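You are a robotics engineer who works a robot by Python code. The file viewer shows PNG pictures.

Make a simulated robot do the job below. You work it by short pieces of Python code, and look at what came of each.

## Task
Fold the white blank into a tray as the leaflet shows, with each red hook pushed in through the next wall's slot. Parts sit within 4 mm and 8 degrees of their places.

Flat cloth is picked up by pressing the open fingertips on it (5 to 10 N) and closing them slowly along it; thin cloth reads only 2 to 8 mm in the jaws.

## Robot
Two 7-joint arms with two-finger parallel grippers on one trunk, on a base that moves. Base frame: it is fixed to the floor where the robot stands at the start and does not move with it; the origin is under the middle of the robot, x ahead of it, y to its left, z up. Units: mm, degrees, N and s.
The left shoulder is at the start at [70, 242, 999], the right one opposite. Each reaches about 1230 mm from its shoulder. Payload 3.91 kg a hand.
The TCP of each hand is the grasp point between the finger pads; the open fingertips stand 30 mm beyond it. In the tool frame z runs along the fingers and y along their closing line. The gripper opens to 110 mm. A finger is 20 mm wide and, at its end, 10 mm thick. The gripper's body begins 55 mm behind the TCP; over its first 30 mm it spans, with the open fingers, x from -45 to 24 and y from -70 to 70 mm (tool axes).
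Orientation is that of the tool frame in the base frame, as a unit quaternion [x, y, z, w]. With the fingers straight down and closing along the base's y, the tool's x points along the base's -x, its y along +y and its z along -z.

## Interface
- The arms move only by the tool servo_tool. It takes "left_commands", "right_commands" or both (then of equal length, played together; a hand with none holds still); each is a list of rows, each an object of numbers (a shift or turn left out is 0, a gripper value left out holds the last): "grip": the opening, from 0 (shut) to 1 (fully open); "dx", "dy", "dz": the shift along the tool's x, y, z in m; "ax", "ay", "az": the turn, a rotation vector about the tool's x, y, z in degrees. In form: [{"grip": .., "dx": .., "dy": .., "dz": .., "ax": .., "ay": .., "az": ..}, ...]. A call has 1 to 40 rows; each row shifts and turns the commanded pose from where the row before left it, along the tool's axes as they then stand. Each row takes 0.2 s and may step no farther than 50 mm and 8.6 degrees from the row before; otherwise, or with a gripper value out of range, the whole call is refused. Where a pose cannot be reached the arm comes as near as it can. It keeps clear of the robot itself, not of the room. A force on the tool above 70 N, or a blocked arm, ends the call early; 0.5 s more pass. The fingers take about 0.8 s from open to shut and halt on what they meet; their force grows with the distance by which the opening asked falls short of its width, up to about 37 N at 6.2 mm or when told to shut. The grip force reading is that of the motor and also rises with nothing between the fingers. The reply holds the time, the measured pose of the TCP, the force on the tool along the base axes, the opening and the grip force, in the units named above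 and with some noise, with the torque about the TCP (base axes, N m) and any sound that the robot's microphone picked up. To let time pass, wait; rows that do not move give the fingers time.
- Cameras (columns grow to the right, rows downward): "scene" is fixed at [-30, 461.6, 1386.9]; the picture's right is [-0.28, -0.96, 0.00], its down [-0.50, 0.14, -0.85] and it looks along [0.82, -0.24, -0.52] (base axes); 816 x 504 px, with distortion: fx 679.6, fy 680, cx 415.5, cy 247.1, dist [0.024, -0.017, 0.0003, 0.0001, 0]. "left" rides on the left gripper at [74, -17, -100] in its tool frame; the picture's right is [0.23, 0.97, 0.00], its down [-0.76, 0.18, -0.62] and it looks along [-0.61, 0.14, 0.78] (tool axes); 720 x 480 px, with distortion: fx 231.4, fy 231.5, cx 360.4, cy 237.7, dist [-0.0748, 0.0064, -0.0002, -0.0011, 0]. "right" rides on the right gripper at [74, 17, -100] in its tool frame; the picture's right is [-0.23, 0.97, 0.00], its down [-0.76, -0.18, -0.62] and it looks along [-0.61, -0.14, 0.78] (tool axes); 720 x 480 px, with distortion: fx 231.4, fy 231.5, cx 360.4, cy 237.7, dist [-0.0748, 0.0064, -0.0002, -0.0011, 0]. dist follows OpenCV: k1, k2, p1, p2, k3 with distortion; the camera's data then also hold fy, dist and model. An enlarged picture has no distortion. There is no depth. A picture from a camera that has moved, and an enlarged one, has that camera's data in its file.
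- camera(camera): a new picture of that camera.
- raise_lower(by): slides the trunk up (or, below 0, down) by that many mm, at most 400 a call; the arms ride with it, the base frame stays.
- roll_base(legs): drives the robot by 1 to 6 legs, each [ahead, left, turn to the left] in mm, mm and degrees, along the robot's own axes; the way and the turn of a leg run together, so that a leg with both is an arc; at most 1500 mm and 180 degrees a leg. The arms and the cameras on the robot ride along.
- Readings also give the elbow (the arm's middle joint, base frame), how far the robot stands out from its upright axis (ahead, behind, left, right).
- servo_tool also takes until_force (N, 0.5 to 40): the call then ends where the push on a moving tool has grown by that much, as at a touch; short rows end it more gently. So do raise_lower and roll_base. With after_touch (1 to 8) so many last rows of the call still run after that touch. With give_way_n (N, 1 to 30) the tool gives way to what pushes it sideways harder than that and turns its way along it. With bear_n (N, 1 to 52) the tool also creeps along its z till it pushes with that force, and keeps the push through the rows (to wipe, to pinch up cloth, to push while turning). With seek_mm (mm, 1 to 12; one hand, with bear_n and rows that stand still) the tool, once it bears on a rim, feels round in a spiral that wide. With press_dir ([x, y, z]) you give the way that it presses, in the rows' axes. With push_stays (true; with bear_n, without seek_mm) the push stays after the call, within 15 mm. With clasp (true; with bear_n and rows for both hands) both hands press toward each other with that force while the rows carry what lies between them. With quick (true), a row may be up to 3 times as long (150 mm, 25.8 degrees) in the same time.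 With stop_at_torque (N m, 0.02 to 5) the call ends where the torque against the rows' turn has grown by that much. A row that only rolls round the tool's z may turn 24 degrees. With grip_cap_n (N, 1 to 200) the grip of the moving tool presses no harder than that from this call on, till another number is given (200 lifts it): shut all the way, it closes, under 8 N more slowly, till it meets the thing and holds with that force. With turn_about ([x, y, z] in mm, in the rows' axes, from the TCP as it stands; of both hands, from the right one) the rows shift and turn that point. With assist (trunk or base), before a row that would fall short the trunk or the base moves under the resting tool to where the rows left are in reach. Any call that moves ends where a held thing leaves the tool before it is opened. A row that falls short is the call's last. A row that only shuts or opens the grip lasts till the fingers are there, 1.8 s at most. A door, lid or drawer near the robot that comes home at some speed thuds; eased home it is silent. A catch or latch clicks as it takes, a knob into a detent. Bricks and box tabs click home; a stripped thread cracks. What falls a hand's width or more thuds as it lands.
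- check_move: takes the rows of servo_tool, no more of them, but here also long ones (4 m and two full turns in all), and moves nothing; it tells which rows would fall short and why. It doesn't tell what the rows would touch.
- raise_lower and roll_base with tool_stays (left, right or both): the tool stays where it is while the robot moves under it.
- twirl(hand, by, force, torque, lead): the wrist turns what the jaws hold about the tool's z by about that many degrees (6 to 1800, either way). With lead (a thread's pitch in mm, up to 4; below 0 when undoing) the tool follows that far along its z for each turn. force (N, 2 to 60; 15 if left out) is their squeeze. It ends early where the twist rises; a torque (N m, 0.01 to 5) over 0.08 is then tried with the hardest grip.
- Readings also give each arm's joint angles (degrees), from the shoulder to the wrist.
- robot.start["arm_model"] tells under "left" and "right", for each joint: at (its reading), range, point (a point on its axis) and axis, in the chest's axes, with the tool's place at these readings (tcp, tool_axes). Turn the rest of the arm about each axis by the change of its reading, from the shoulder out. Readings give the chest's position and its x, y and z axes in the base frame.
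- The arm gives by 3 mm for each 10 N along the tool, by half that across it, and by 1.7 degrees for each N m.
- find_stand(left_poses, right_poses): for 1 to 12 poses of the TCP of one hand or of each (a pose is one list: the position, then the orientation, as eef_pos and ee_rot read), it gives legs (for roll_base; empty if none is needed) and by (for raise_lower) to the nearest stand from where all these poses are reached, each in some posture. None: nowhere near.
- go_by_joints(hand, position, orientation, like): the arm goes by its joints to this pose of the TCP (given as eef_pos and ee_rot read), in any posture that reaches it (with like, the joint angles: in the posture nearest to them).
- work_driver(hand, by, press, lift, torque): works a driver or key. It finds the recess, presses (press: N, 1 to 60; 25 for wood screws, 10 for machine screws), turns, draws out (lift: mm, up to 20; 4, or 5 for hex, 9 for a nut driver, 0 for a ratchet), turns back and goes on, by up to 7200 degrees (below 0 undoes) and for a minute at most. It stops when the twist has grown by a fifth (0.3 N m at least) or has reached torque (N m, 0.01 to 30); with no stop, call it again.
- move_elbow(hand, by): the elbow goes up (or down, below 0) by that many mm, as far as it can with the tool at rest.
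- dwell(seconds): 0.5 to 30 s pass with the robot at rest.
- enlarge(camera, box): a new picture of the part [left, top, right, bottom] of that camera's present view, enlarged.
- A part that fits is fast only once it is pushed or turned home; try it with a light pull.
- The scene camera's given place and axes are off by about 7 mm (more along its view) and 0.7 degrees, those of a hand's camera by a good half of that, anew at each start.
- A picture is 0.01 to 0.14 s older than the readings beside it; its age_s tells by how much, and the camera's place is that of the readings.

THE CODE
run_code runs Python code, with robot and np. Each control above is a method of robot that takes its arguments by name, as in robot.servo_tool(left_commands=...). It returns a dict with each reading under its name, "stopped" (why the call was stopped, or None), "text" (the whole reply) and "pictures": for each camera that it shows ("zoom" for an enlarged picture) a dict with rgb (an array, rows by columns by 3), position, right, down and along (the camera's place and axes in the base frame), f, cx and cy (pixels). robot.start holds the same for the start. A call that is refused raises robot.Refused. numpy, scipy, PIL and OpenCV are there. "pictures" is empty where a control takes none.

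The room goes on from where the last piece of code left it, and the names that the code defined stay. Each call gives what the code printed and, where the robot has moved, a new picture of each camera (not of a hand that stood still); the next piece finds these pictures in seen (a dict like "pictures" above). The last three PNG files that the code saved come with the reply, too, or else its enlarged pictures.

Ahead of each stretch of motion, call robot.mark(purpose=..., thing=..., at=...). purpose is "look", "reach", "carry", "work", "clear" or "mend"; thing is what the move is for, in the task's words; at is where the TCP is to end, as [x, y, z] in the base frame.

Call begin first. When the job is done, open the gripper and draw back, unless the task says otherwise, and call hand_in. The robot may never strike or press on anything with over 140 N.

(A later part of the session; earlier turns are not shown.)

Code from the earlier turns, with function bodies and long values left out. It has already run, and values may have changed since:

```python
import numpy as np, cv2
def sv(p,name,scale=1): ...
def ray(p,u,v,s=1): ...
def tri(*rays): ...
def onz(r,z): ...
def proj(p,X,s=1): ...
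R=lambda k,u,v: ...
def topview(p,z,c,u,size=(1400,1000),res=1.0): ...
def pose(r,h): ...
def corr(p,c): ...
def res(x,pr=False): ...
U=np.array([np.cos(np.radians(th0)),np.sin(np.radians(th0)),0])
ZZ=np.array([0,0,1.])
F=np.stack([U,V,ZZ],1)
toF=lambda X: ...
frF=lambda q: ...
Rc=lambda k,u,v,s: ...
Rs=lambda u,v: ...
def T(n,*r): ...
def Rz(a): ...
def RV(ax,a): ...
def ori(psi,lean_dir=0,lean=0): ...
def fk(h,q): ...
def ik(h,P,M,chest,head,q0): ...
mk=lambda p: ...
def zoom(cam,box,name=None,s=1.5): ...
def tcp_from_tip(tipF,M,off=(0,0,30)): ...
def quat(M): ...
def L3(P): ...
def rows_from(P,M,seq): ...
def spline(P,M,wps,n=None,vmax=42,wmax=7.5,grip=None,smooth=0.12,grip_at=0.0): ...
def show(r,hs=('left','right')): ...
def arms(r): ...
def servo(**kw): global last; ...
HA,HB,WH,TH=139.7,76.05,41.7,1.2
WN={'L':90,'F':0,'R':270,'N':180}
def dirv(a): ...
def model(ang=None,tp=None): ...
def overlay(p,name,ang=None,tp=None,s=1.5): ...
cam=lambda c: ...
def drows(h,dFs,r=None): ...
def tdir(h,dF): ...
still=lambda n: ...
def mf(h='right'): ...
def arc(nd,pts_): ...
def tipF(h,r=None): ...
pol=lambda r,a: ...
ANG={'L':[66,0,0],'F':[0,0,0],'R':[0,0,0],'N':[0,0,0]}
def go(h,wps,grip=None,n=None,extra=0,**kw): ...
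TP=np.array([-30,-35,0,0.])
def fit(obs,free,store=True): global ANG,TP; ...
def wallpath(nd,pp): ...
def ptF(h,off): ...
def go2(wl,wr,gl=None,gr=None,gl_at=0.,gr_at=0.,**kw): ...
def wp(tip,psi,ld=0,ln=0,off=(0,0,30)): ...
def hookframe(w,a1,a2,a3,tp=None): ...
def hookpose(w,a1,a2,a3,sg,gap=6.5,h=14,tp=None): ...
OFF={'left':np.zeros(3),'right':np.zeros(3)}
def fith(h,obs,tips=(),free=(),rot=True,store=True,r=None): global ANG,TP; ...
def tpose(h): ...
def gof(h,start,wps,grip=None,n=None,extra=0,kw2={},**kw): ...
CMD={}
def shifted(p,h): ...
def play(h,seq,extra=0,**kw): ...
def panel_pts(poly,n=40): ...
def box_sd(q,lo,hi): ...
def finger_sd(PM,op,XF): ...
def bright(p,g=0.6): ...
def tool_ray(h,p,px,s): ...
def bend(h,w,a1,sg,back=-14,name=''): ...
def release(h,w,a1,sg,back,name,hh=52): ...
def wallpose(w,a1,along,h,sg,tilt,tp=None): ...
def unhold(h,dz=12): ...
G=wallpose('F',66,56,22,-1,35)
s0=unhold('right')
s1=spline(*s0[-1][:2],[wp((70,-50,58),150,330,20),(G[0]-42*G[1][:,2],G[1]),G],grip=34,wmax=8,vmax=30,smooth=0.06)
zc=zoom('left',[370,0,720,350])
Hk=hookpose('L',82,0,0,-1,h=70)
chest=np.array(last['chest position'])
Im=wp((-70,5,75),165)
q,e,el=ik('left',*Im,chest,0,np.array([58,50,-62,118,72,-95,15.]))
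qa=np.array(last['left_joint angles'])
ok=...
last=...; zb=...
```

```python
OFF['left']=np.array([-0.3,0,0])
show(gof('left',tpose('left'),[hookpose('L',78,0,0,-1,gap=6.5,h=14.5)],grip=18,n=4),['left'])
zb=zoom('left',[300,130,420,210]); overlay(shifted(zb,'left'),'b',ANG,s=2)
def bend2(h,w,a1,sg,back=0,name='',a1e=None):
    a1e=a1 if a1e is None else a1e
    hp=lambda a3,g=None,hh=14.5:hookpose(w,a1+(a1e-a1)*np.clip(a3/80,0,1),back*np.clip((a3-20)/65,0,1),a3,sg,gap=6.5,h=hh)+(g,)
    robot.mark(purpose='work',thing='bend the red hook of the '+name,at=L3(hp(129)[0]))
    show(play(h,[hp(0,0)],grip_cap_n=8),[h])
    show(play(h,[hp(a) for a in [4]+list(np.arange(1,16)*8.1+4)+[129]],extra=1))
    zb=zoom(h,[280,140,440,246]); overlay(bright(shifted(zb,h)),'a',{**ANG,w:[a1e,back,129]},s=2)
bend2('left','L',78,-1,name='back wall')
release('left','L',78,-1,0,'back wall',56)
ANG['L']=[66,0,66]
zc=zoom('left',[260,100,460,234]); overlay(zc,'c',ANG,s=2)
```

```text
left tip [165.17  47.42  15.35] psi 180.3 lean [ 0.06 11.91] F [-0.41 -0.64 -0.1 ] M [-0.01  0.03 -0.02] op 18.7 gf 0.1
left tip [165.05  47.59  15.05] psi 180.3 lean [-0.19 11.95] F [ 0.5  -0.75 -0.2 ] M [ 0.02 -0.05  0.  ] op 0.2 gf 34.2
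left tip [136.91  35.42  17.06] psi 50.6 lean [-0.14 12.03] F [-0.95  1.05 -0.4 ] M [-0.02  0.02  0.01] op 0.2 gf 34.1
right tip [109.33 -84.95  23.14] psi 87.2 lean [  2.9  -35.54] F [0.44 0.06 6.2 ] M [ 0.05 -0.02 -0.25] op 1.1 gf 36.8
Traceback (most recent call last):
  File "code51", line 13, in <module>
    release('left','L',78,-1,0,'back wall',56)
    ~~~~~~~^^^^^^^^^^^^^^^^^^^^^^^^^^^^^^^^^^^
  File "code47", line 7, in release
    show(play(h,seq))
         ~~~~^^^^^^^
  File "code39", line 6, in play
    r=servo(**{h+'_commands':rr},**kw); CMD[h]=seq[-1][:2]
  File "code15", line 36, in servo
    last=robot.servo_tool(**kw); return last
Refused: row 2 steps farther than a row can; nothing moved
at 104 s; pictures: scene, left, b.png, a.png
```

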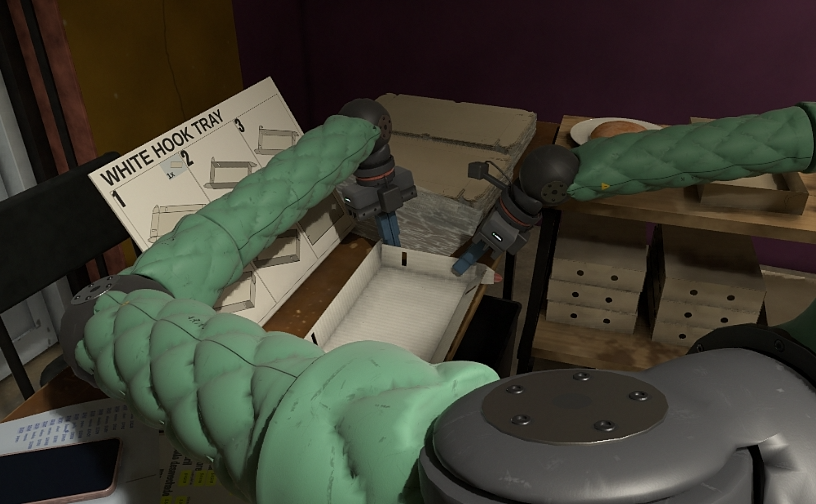

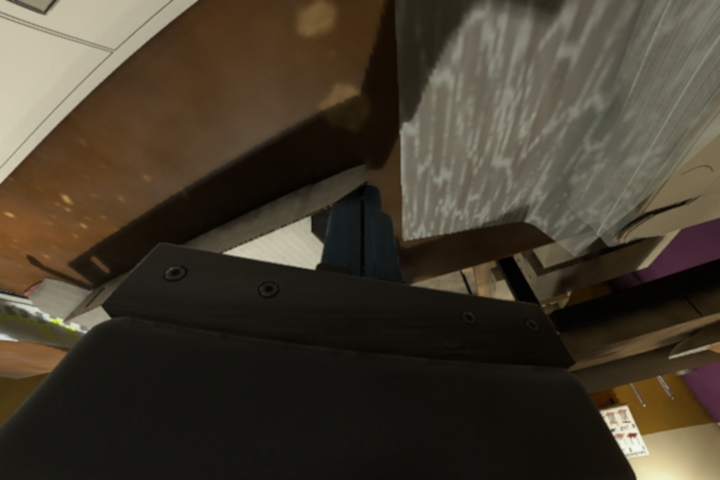

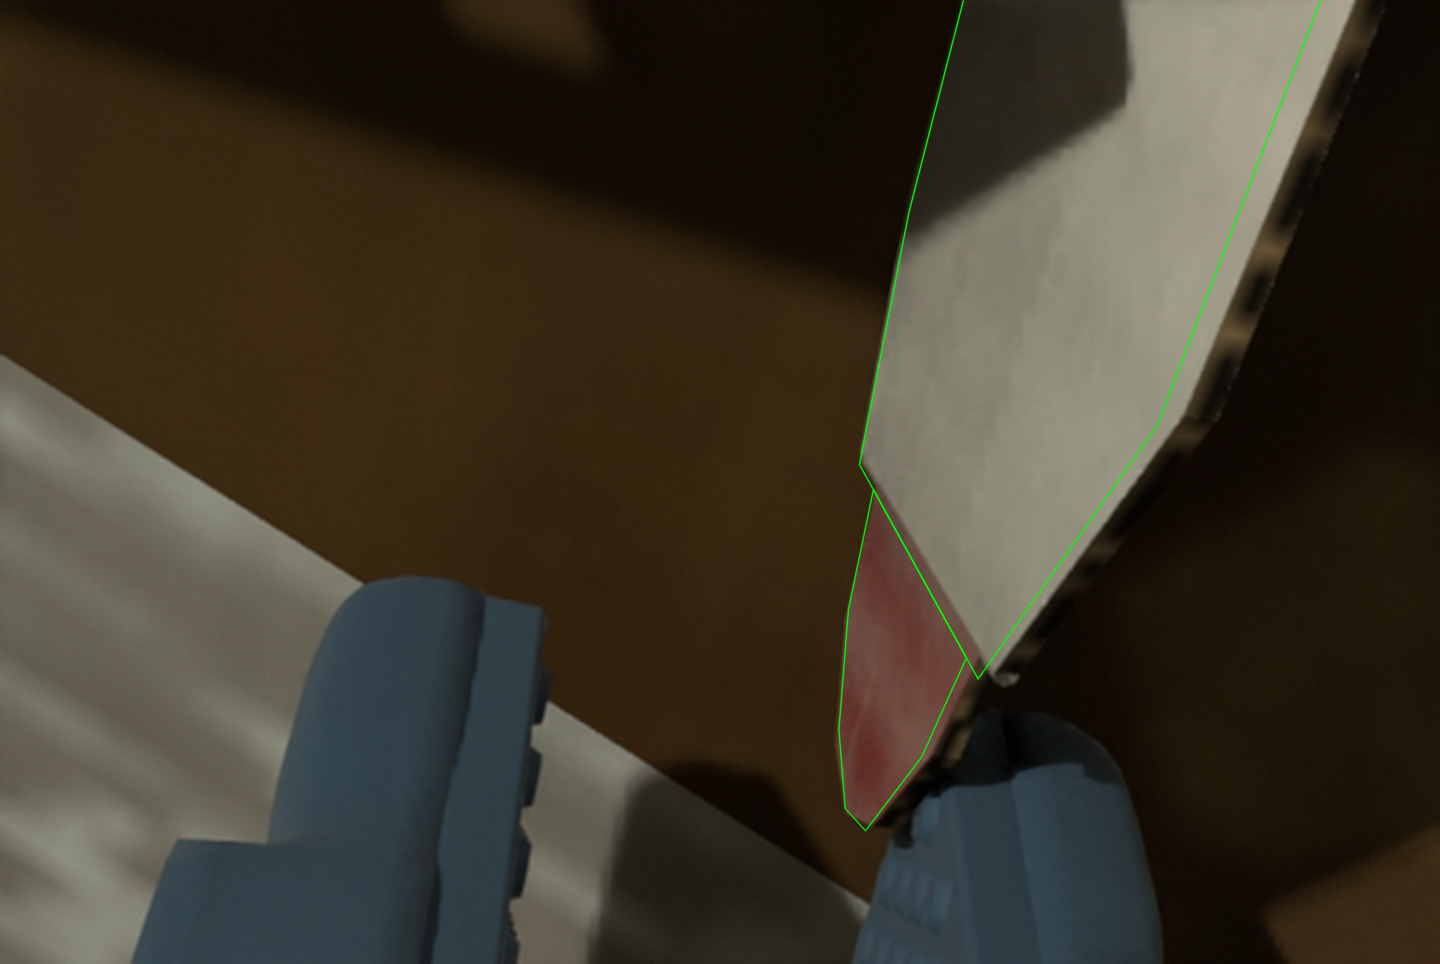

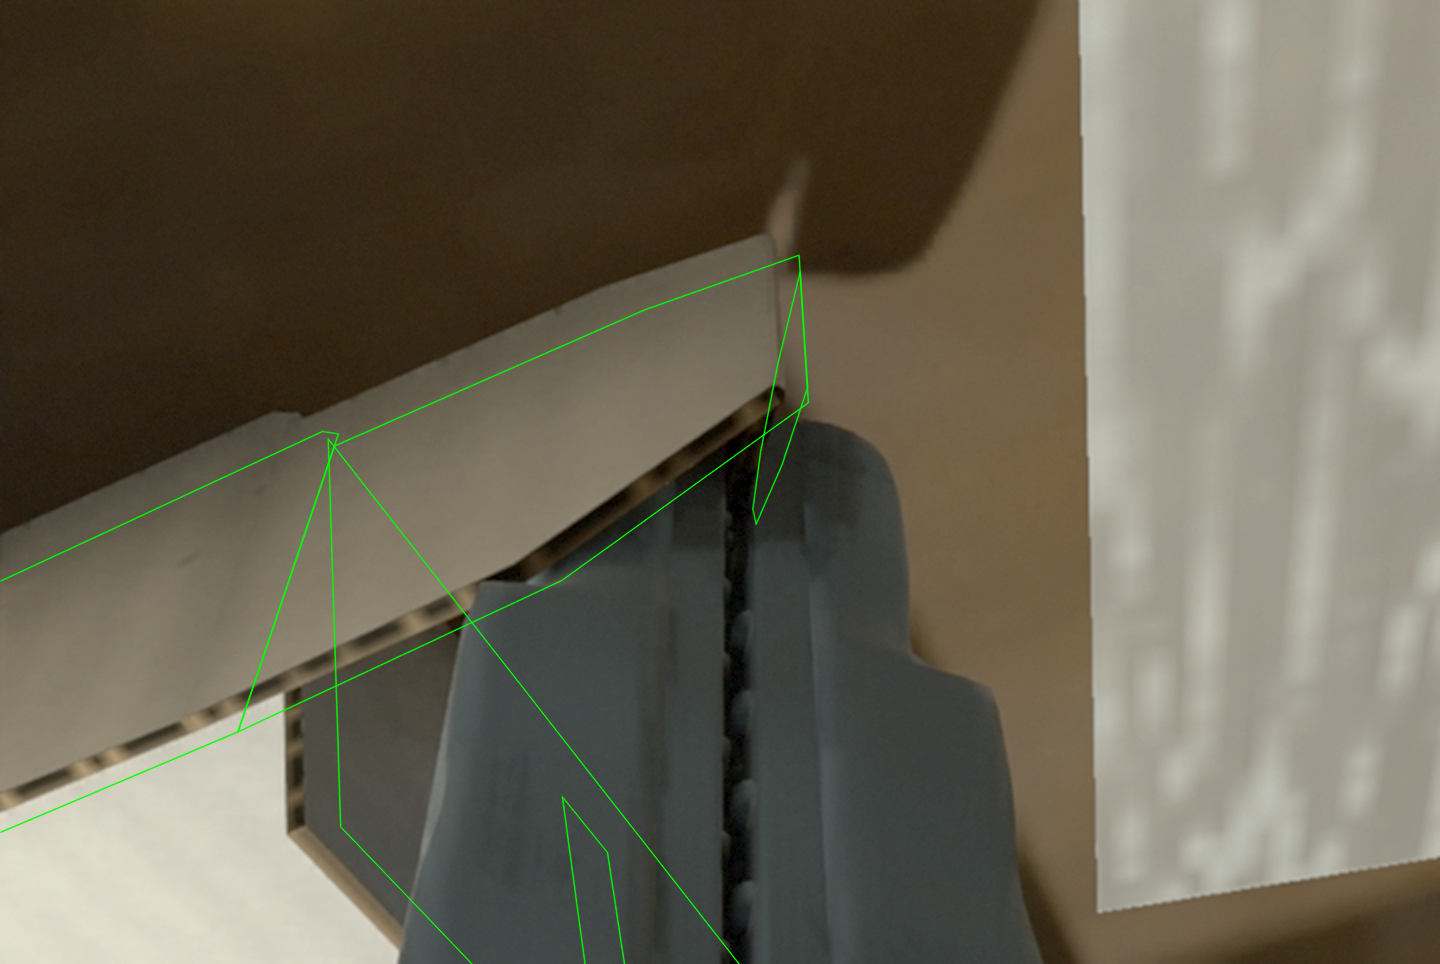

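```python
def relseq(w,a1,sg,hh=54):
    q=lambda a3,g=None,hh=14.5:hookpose(w,a1,0,a3,sg,gap=6.5,h=hh)+(g,)
    return [q(123),q(115),q(107,8),q(99,8),q(92,8,20),q(86,8,36),q(80,22,hh)]
seq=relseq('L',78,-1,56)
robot.mark(purpose='clear',thing='red hook of the back wall',at=L3(seq[-1][0]))
show(play('left',seq),['left'])
ANG['L']=[66,0,66]
zc=zoom('left',[260,100,460,234]); overlay(zc,'c',ANG,s=2)
za=zoom('scene',[330,215,500,320]); overlay(za,'a',ANG,s=2)
GL=wallpose('R',66,13,19,1,20)
robot.mark(purpose='reach',thing='front wall of the white blank',at=L3(GL[0]))
show(gof('left',pose(last,'left'),[wp((0,10,62),140,180,8),(GL[0]-34*GL[1][:,2],GL[1])],grip=32,wmax=8)); arms(last)
zb=cam('left'); overlay(bright(zb),'b',ANG,s=2)
```

```text
left tip [150.38  41.05  58.88] psi 100.4 lean [-0.31 12.23] F [-0.06  0.44 -0.2 ] M [-0.02 -0.03  0.02] op 21.5 gf 0.1
left tip [ -55.55 -127.5    46.23] psi 171.5 lean [-19.87 -22.5 ] F [ 0.31 -0.28  0.1 ] M [-0.02 -0.    0.01] op 31.0 gf 0.0
right tip [108.55 -84.96  23.1 ] psi 87.5 lean [  3.18 -35.39] F [-0.58  0.69  7.4 ] M [-0.02  0.03  0.01] op 1.0 gf 37.3
left [54.6, 38.9, -68.4, 132.9, 35.5, -109.0, 37.3] elbow [-463.  146.  117.]
right [83.7, 34.7, -98.5, 105.7, -107.6, 44.9, 21.3] elbow [ 217. -699.  302.]
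chest [65.2, 99.0, 1121.3]
at 110 s; pictures: scene, left, c.png, a.png, b.png
```

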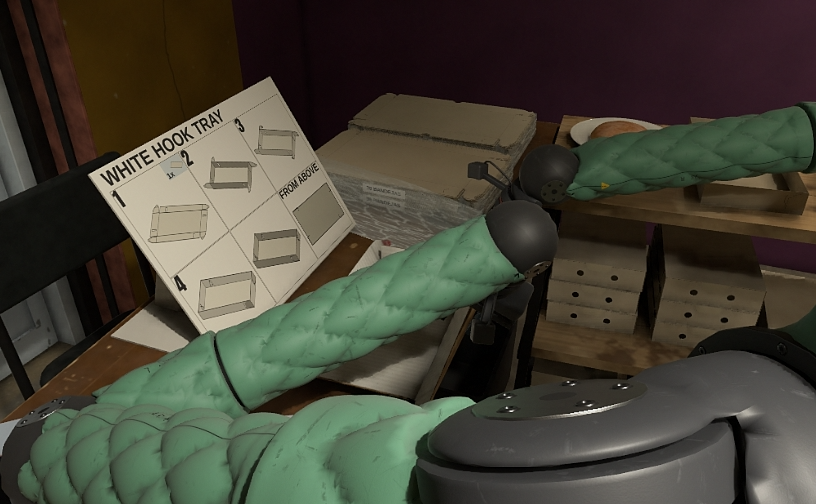

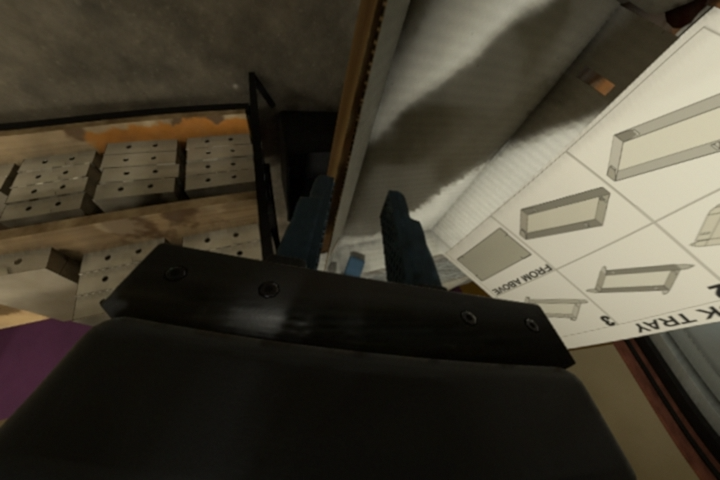

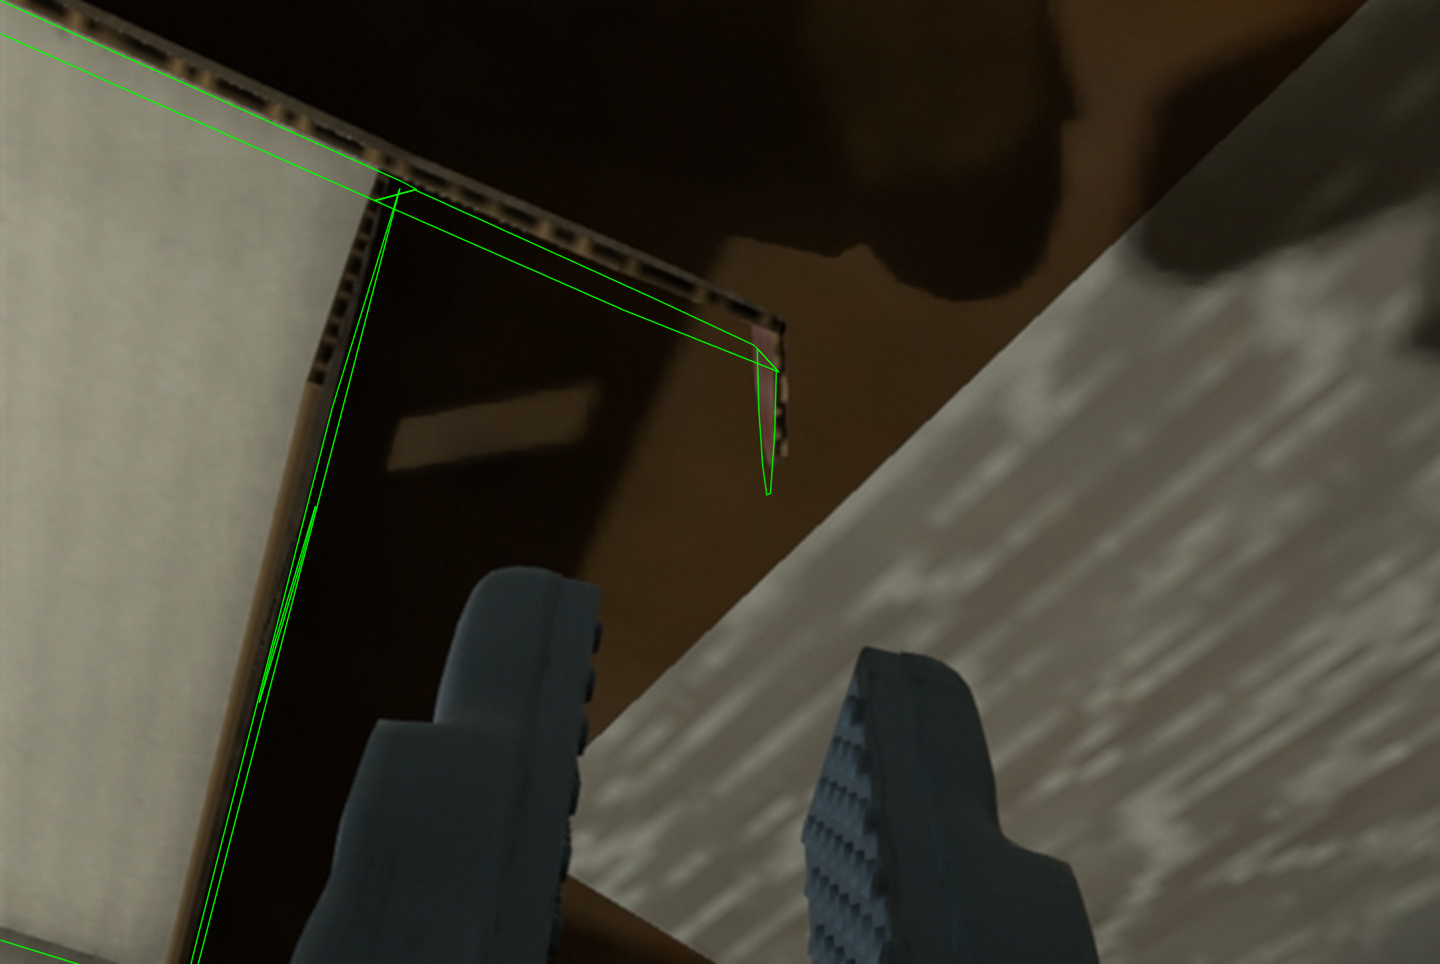

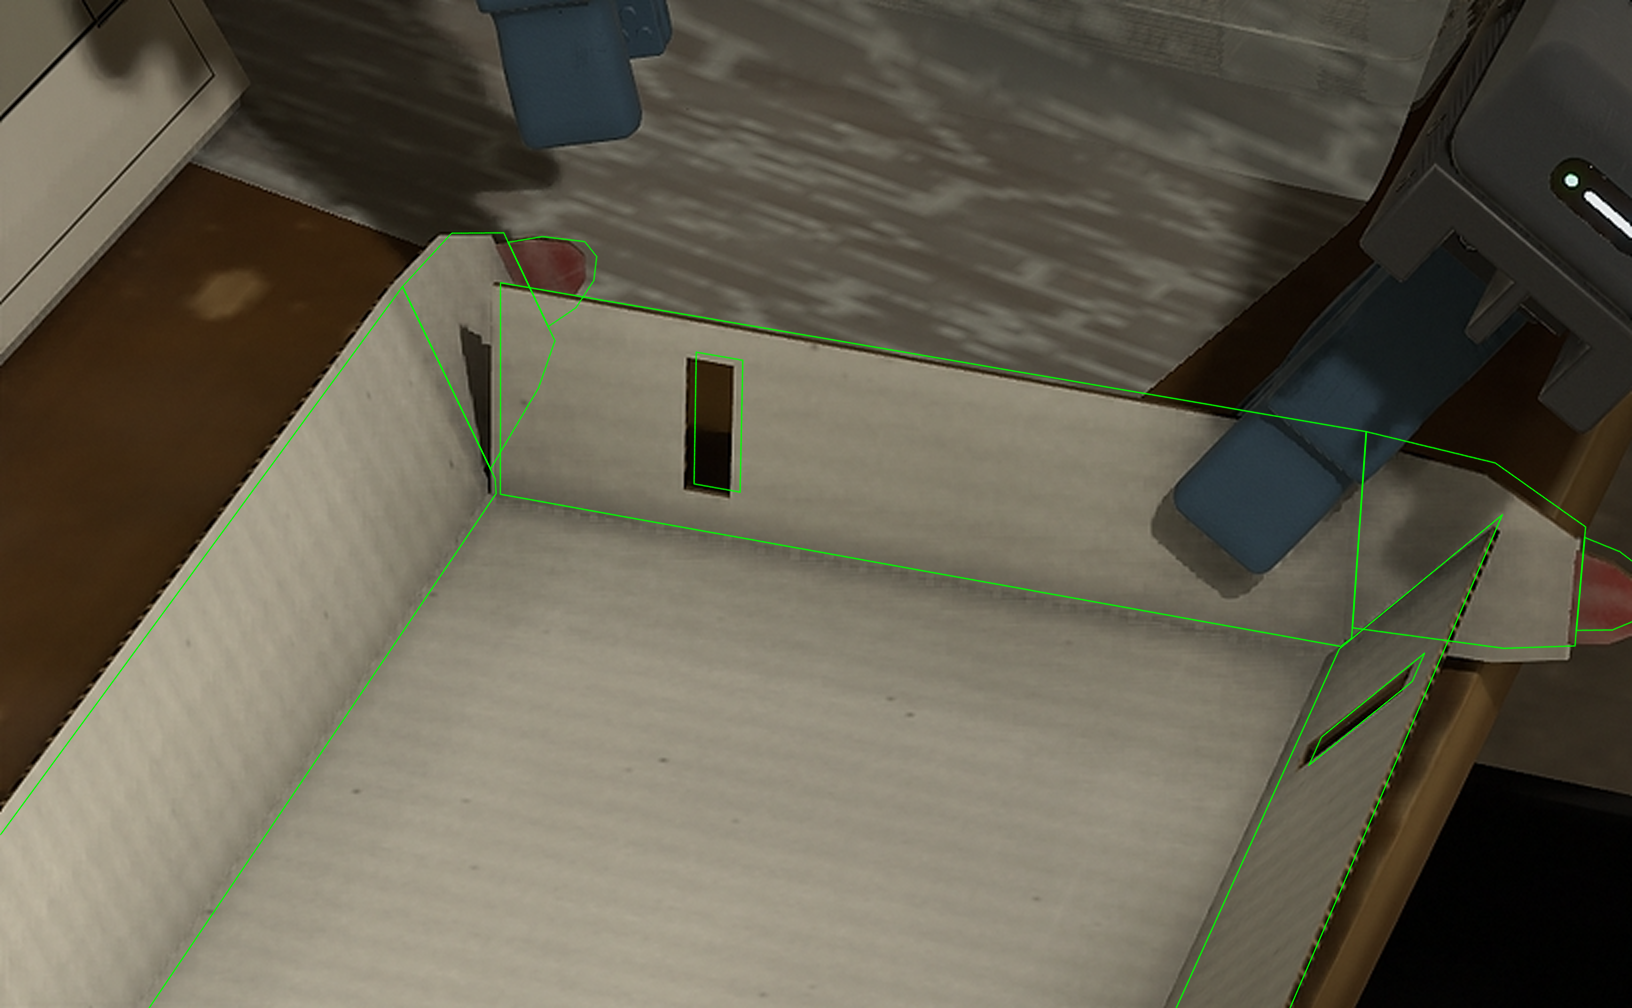

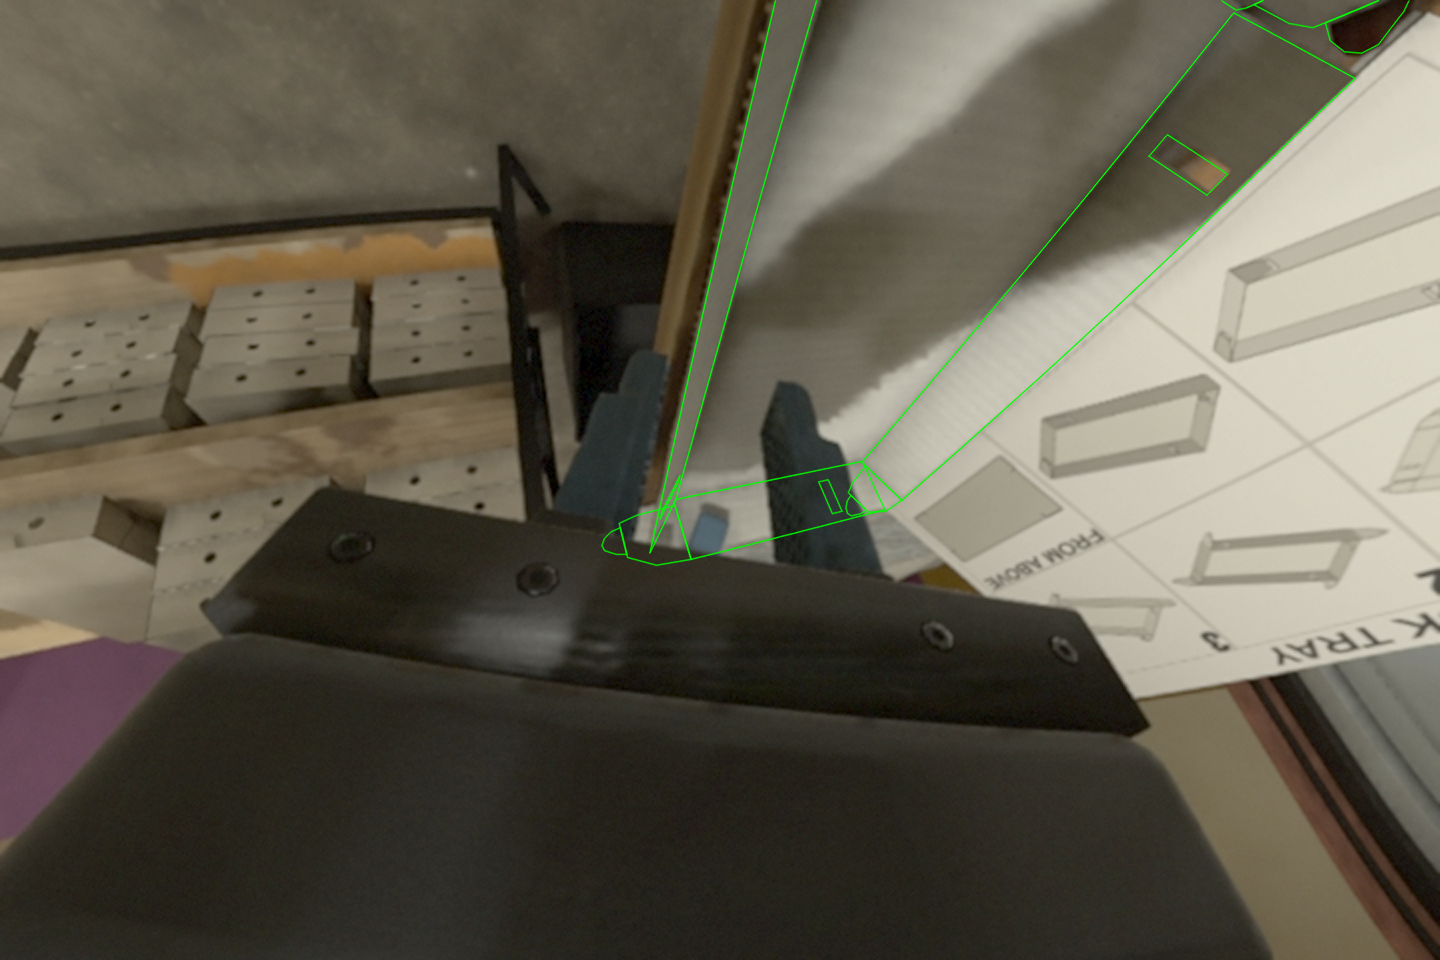

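```python
last=robot.move_elbow(hand='left',by=120); show(last,['left']); arms(last)
TP[:]=[-32.3,-30.6,0,0.1]
GL=wallpose('R',66,13,19,1,20)
s=spline(*pose(last,'left'),[GL],n=4)
CMD['left']=pose(last,'left')
show(play('left',s+[GL+(0,)],grip_cap_n=200)); arms(last)
```

```text
left tip [ -54.85 -127.5    46.39] psi 171.6 lean [-19.88 -22.76] F [-0.5   0.75  0.6 ] M [-0.    0.04 -0.03] op 31.0 gf 0.0
left [72.4, 41.7, -87.5, 132.9, 43.3, -99.8, 49.2] elbow [-441.  179.  232.]
right [83.7, 34.7, -98.5, 105.7, -107.6, 44.9, 21.4] elbow [ 217. -699.  302.]
chest [65.4, 98.9, 1121.1]
left tip [ -45.59 -112.23   18.29] psi 171.7 lean [-19.87 -22.79] F [0.3  1.89 2.6 ] M [ 0.15 -0.03  0.03] op 1.0 gf 36.9
right tip [108.51 -85.11  23.09] psi 87.6 lean [  3.21 -35.37] F [-0.28 -0.67  6.3 ] M [-0.07  0.01 -0.02] op 1.0 gf 36.9
left [71.3, 42.2, -89.1, 130.4, 41.1, -96.8, 48.2] elbow [-447.  181.  223.]
right [83.7, 34.7, -98.5, 105.7, -107.5, 45.0, 21.3] elbow [ 217. -699.  302.]
chest [66.4, 98.9, 1119.3]
at 113 s; pictures: scene, left
```

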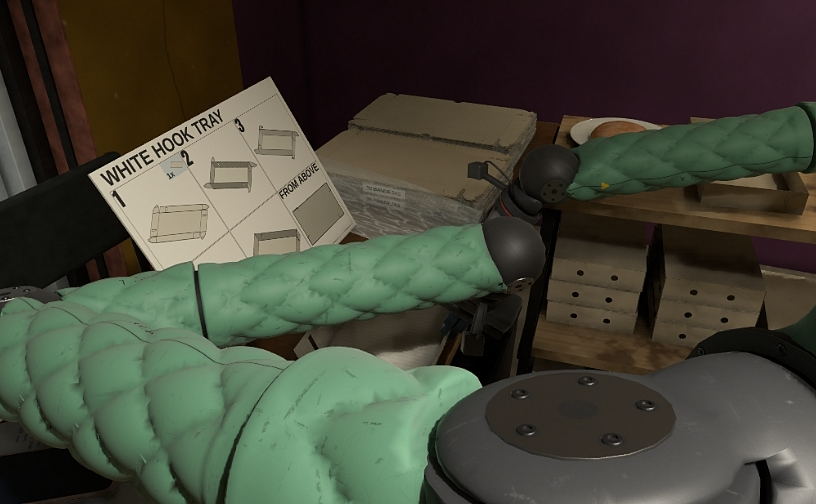

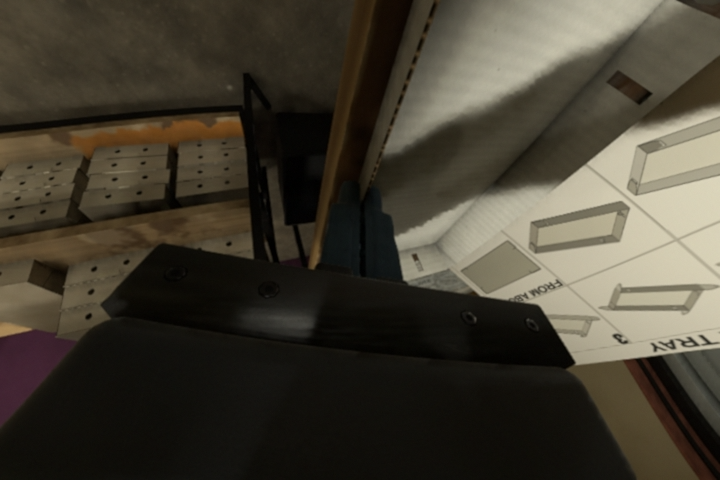

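```python
def play2(sl,sr,**kw):
    n=max(len(sl),len(sr)); sl=sl+[sl[-1]]*(n-len(sl)); sr=sr+[sr[-1]]*(n-len(sr))
    rl=rows_from(*CMD['left'],sl);rr=rows_from(*CMD['right'],sr)
    t=robot.check_move(left_commands=rl,right_commands=rr)['text']
    if 'every row is in reach' not in t: print(t); raise Exception('reach')
    r=servo(left_commands=rl,right_commands=rr,**kw); CMD['left']=sl[-1][:2];CMD['right']=sr[-1][:2]
    return r
CMD['right']=pose(last,'right'); P,M=CMD['right']
Hk=hookpose('F',70,0,0,-1,h=44)
robot.mark(purpose='reach',thing='red hook of the far wall',at=L3(hookpose('F',70,0,0,-1)[0]))
sr=[(P,M,26)]+spline(P,M,[(P-36*M[:,2]+5*U,RV(U,-7)@M),Hk],smooth=0.08)
sl=[GL+(None,)]*4+[wallpose('R',a,13,19,1,20)+(None,) for a in (69,75,81,86,89.5)]
show(play2(sl,sr)); arms(last)
ANG['R'][0]=89.5; ANG['F'][0]=53
zb=zoom('right',[220,30,500,240]); overlay(bright(zb),'b',ANG,s=2)
za=zoom('scene',[400,235,570,340]); overlay(za,'a',ANG,s=2)
```

```text
left tip [ -45.21 -107.36   20.48] psi 180.1 lean [-19.86  -0.41] F [-0.53 -0.11  3.5 ] M [ 0.04  0.08 -0.02] op 0.5 gf 36.8
right tip [ 122.98 -160.9    39.22] psi 90.1 lean [20.06  0.4 ] F [-0.25  0.19  0.3 ] M [0.04 0.04 0.05] op 25.5 gf 0.2
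left [67.0, 49.7, -79.8, 127.6, 59.4, -78.5, 43.4] elbow [-521.  197.  219.]
right [88.9, 30.8, -99.8, 93.6, -71.7, 77.9, 3.1] elbow [ 212. -662.  341.]
chest [66.0, 101.4, 1119.0]
at 117 s; pictures: scene, right, left, b.png, a.png
```

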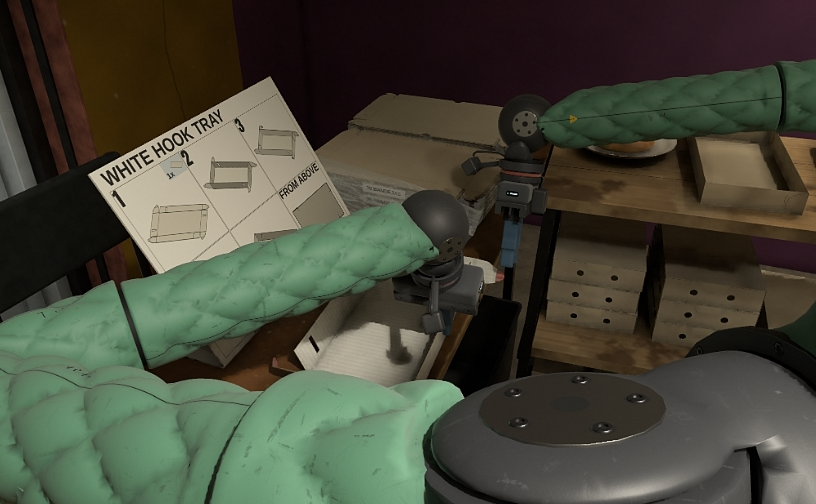

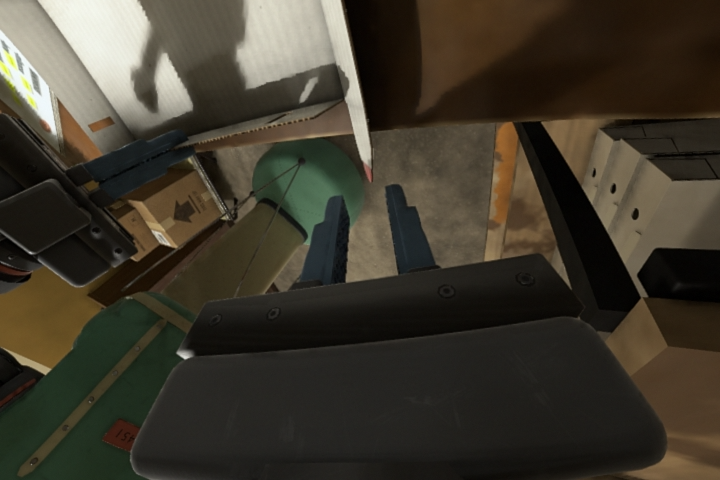

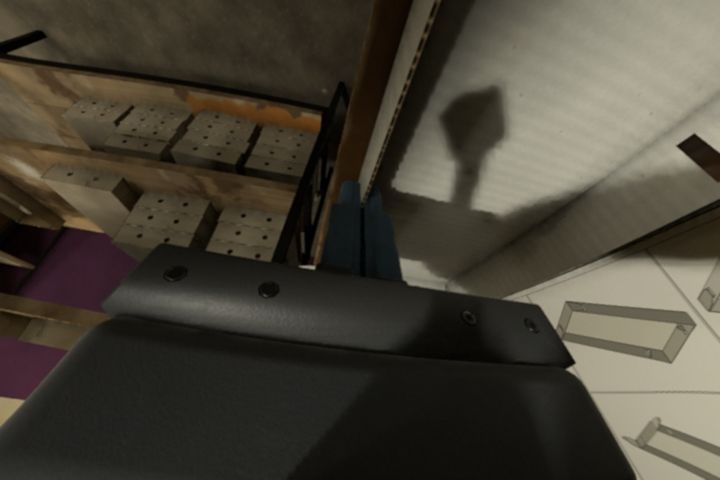

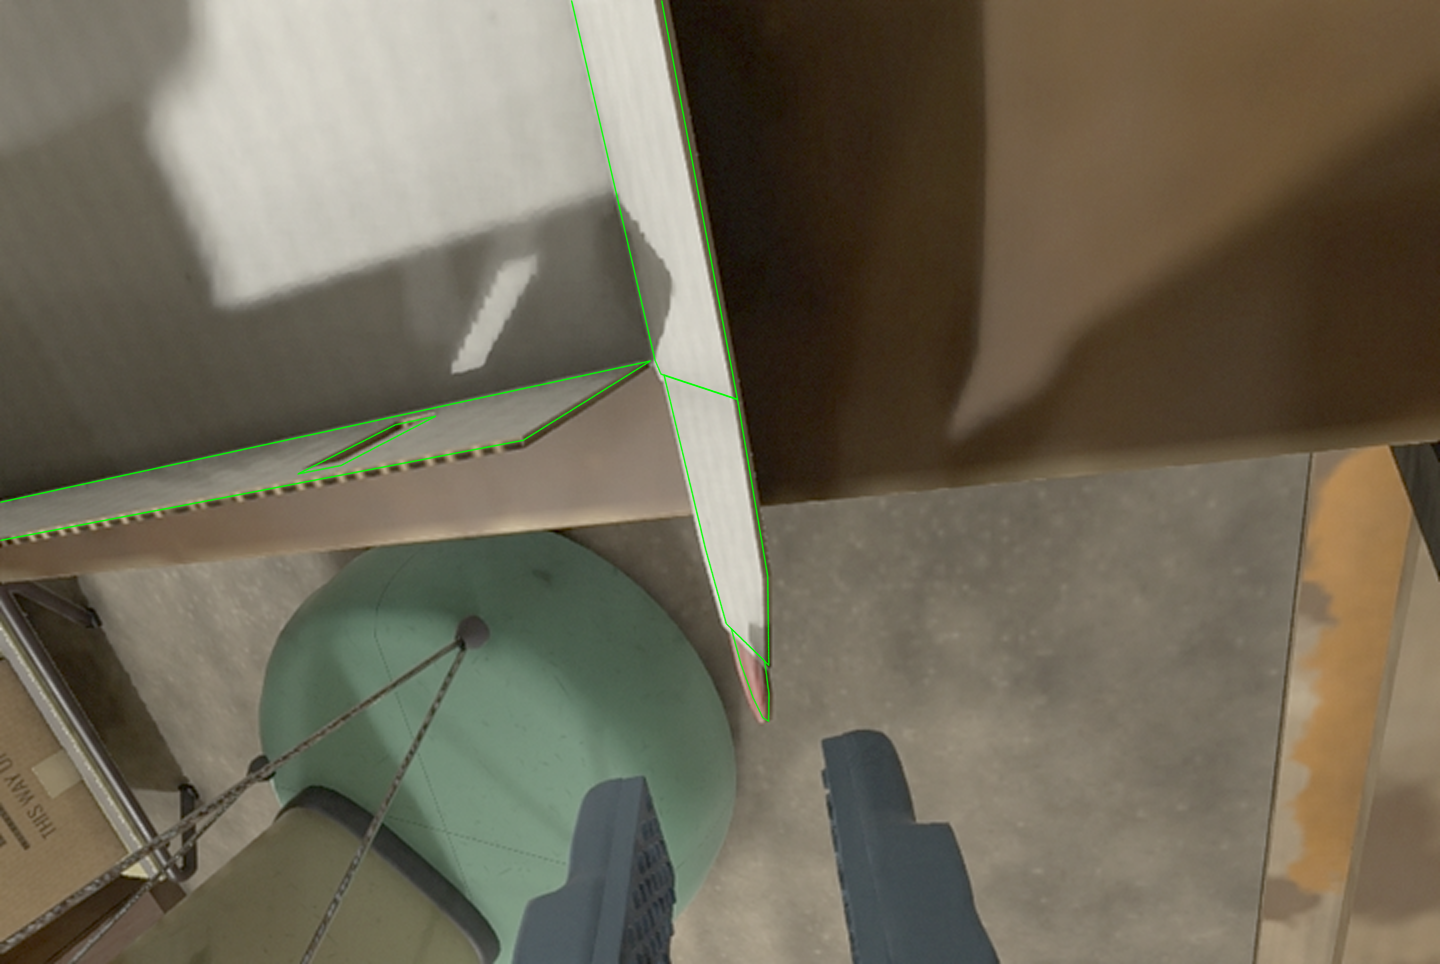

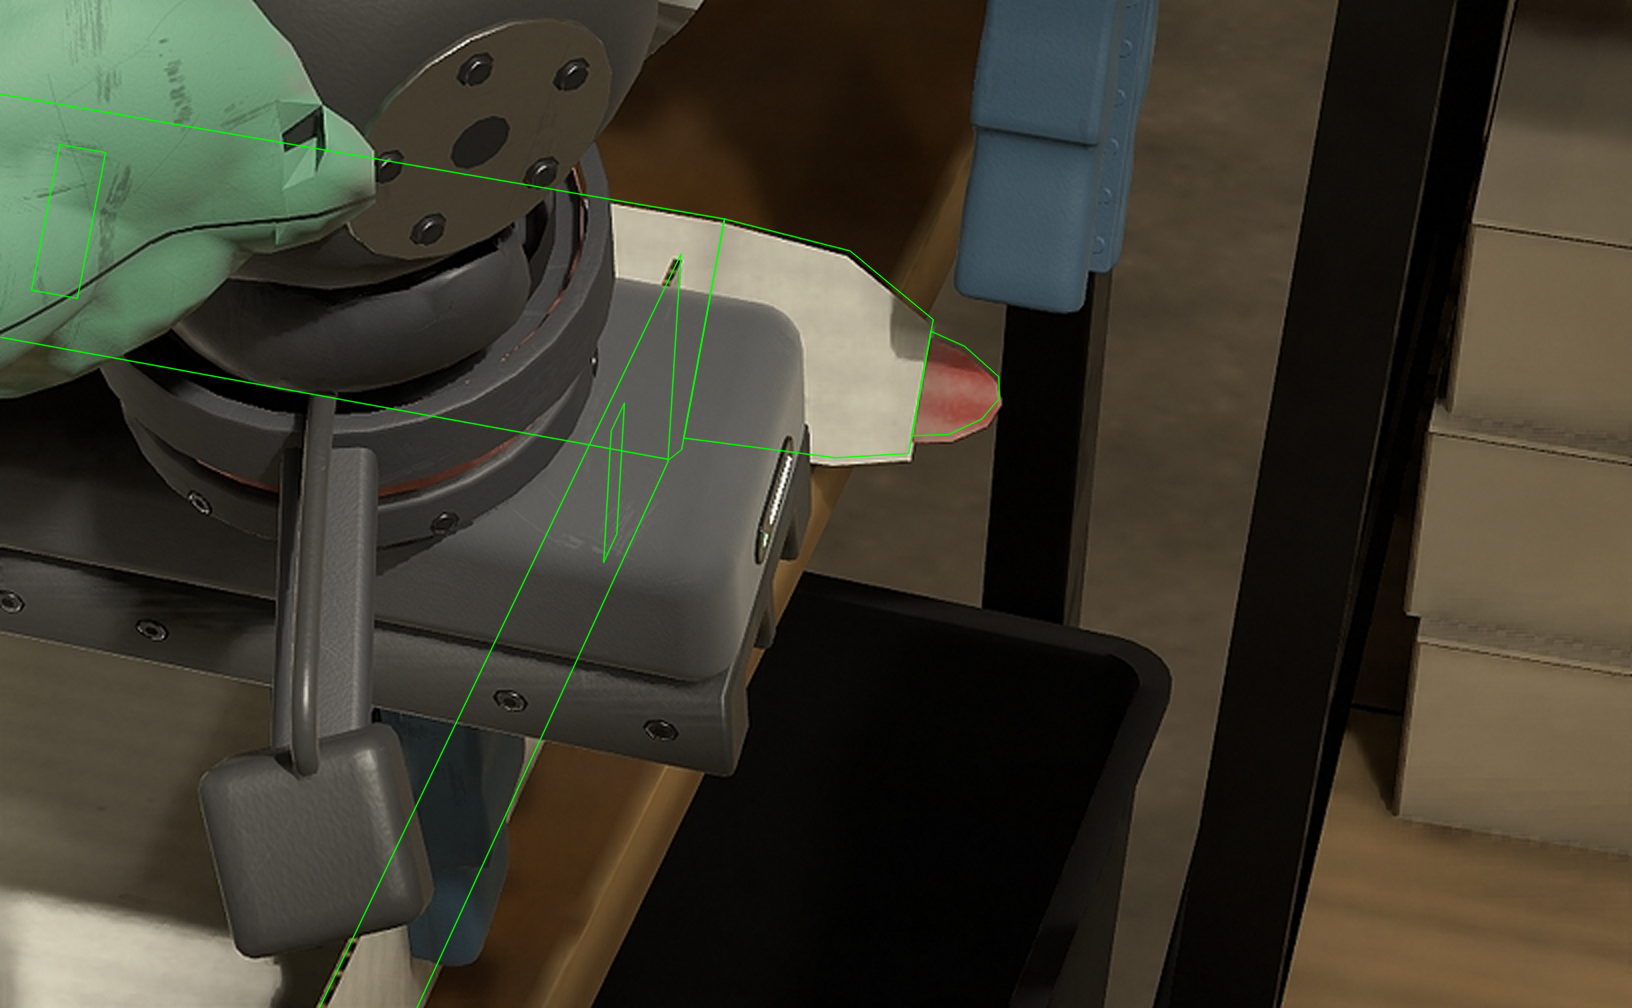

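```python
OFF['right']=np.array([0,0.2,0])
show(gof('right',tpose('right'),[hookpose('F',70,0,0,-1,gap=6.5,h=14.5)],grip=22,n=4),['right'])
zb=zoom('right',[300,130,420,210]); overlay(shifted(zb,'right'),'b',ANG,s=2)
bend2('right','F',70,-1,name='far wall',a1e=82)
seq=relseq('F',82,-1,56)
robot.mark(purpose='clear',thing='red hook of the far wall',at=L3(seq[-1][0]))
show(play('right',seq))
ANG['F']=[53,0,66]
zc=zoom('right',[260,60,500,240]); overlay(zc,'c',ANG,s=2)
```

```text
right tip [ 112.52 -165.47   13.87] psi 89.9 lean [19.77 -0.11] F [-0.28 -0.31 -0.7 ] M [-0.03  0.02  0.  ] op 21.9 gf 0.0
right tip [ 112.39 -165.33   13.91] psi 89.8 lean [20.03 -0.39] F [-0.64  0.41 -0.7 ] M [-0.01 -0.02  0.01] op 0.9 gf 5.8
left tip [ -45.02 -107.67   20.59] psi 179.9 lean [-19.9   -0.28] F [-0.19 -0.61  3.6 ] M [-0.01  0.04 -0.04] op 0.5 gf 37.2
right tip [  97.42 -138.97   16.48] psi 320.8 lean [ 7.8  -0.11] F [-0.53  0.25 -2.  ] M [-0.    0.06 -0.01] op 1.6 gf 7.7
left tip [ -45.19 -107.43   20.49] psi 179.9 lean [-19.9   -0.28] F [ 0.92 -0.47  3.9 ] M [ 0.05  0.02 -0.05] op 0.5 gf 37.1
right tip [  98.77 -151.13   58.69] psi 10.0 lean [ 7.96 -0.13] F [ 0.42 -0.44 -0.3 ] M [0.01 0.02 0.03] op 22.1 gf 0.0
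at 126 s; pictures: scene, right, b.png, a.png, c.png
```

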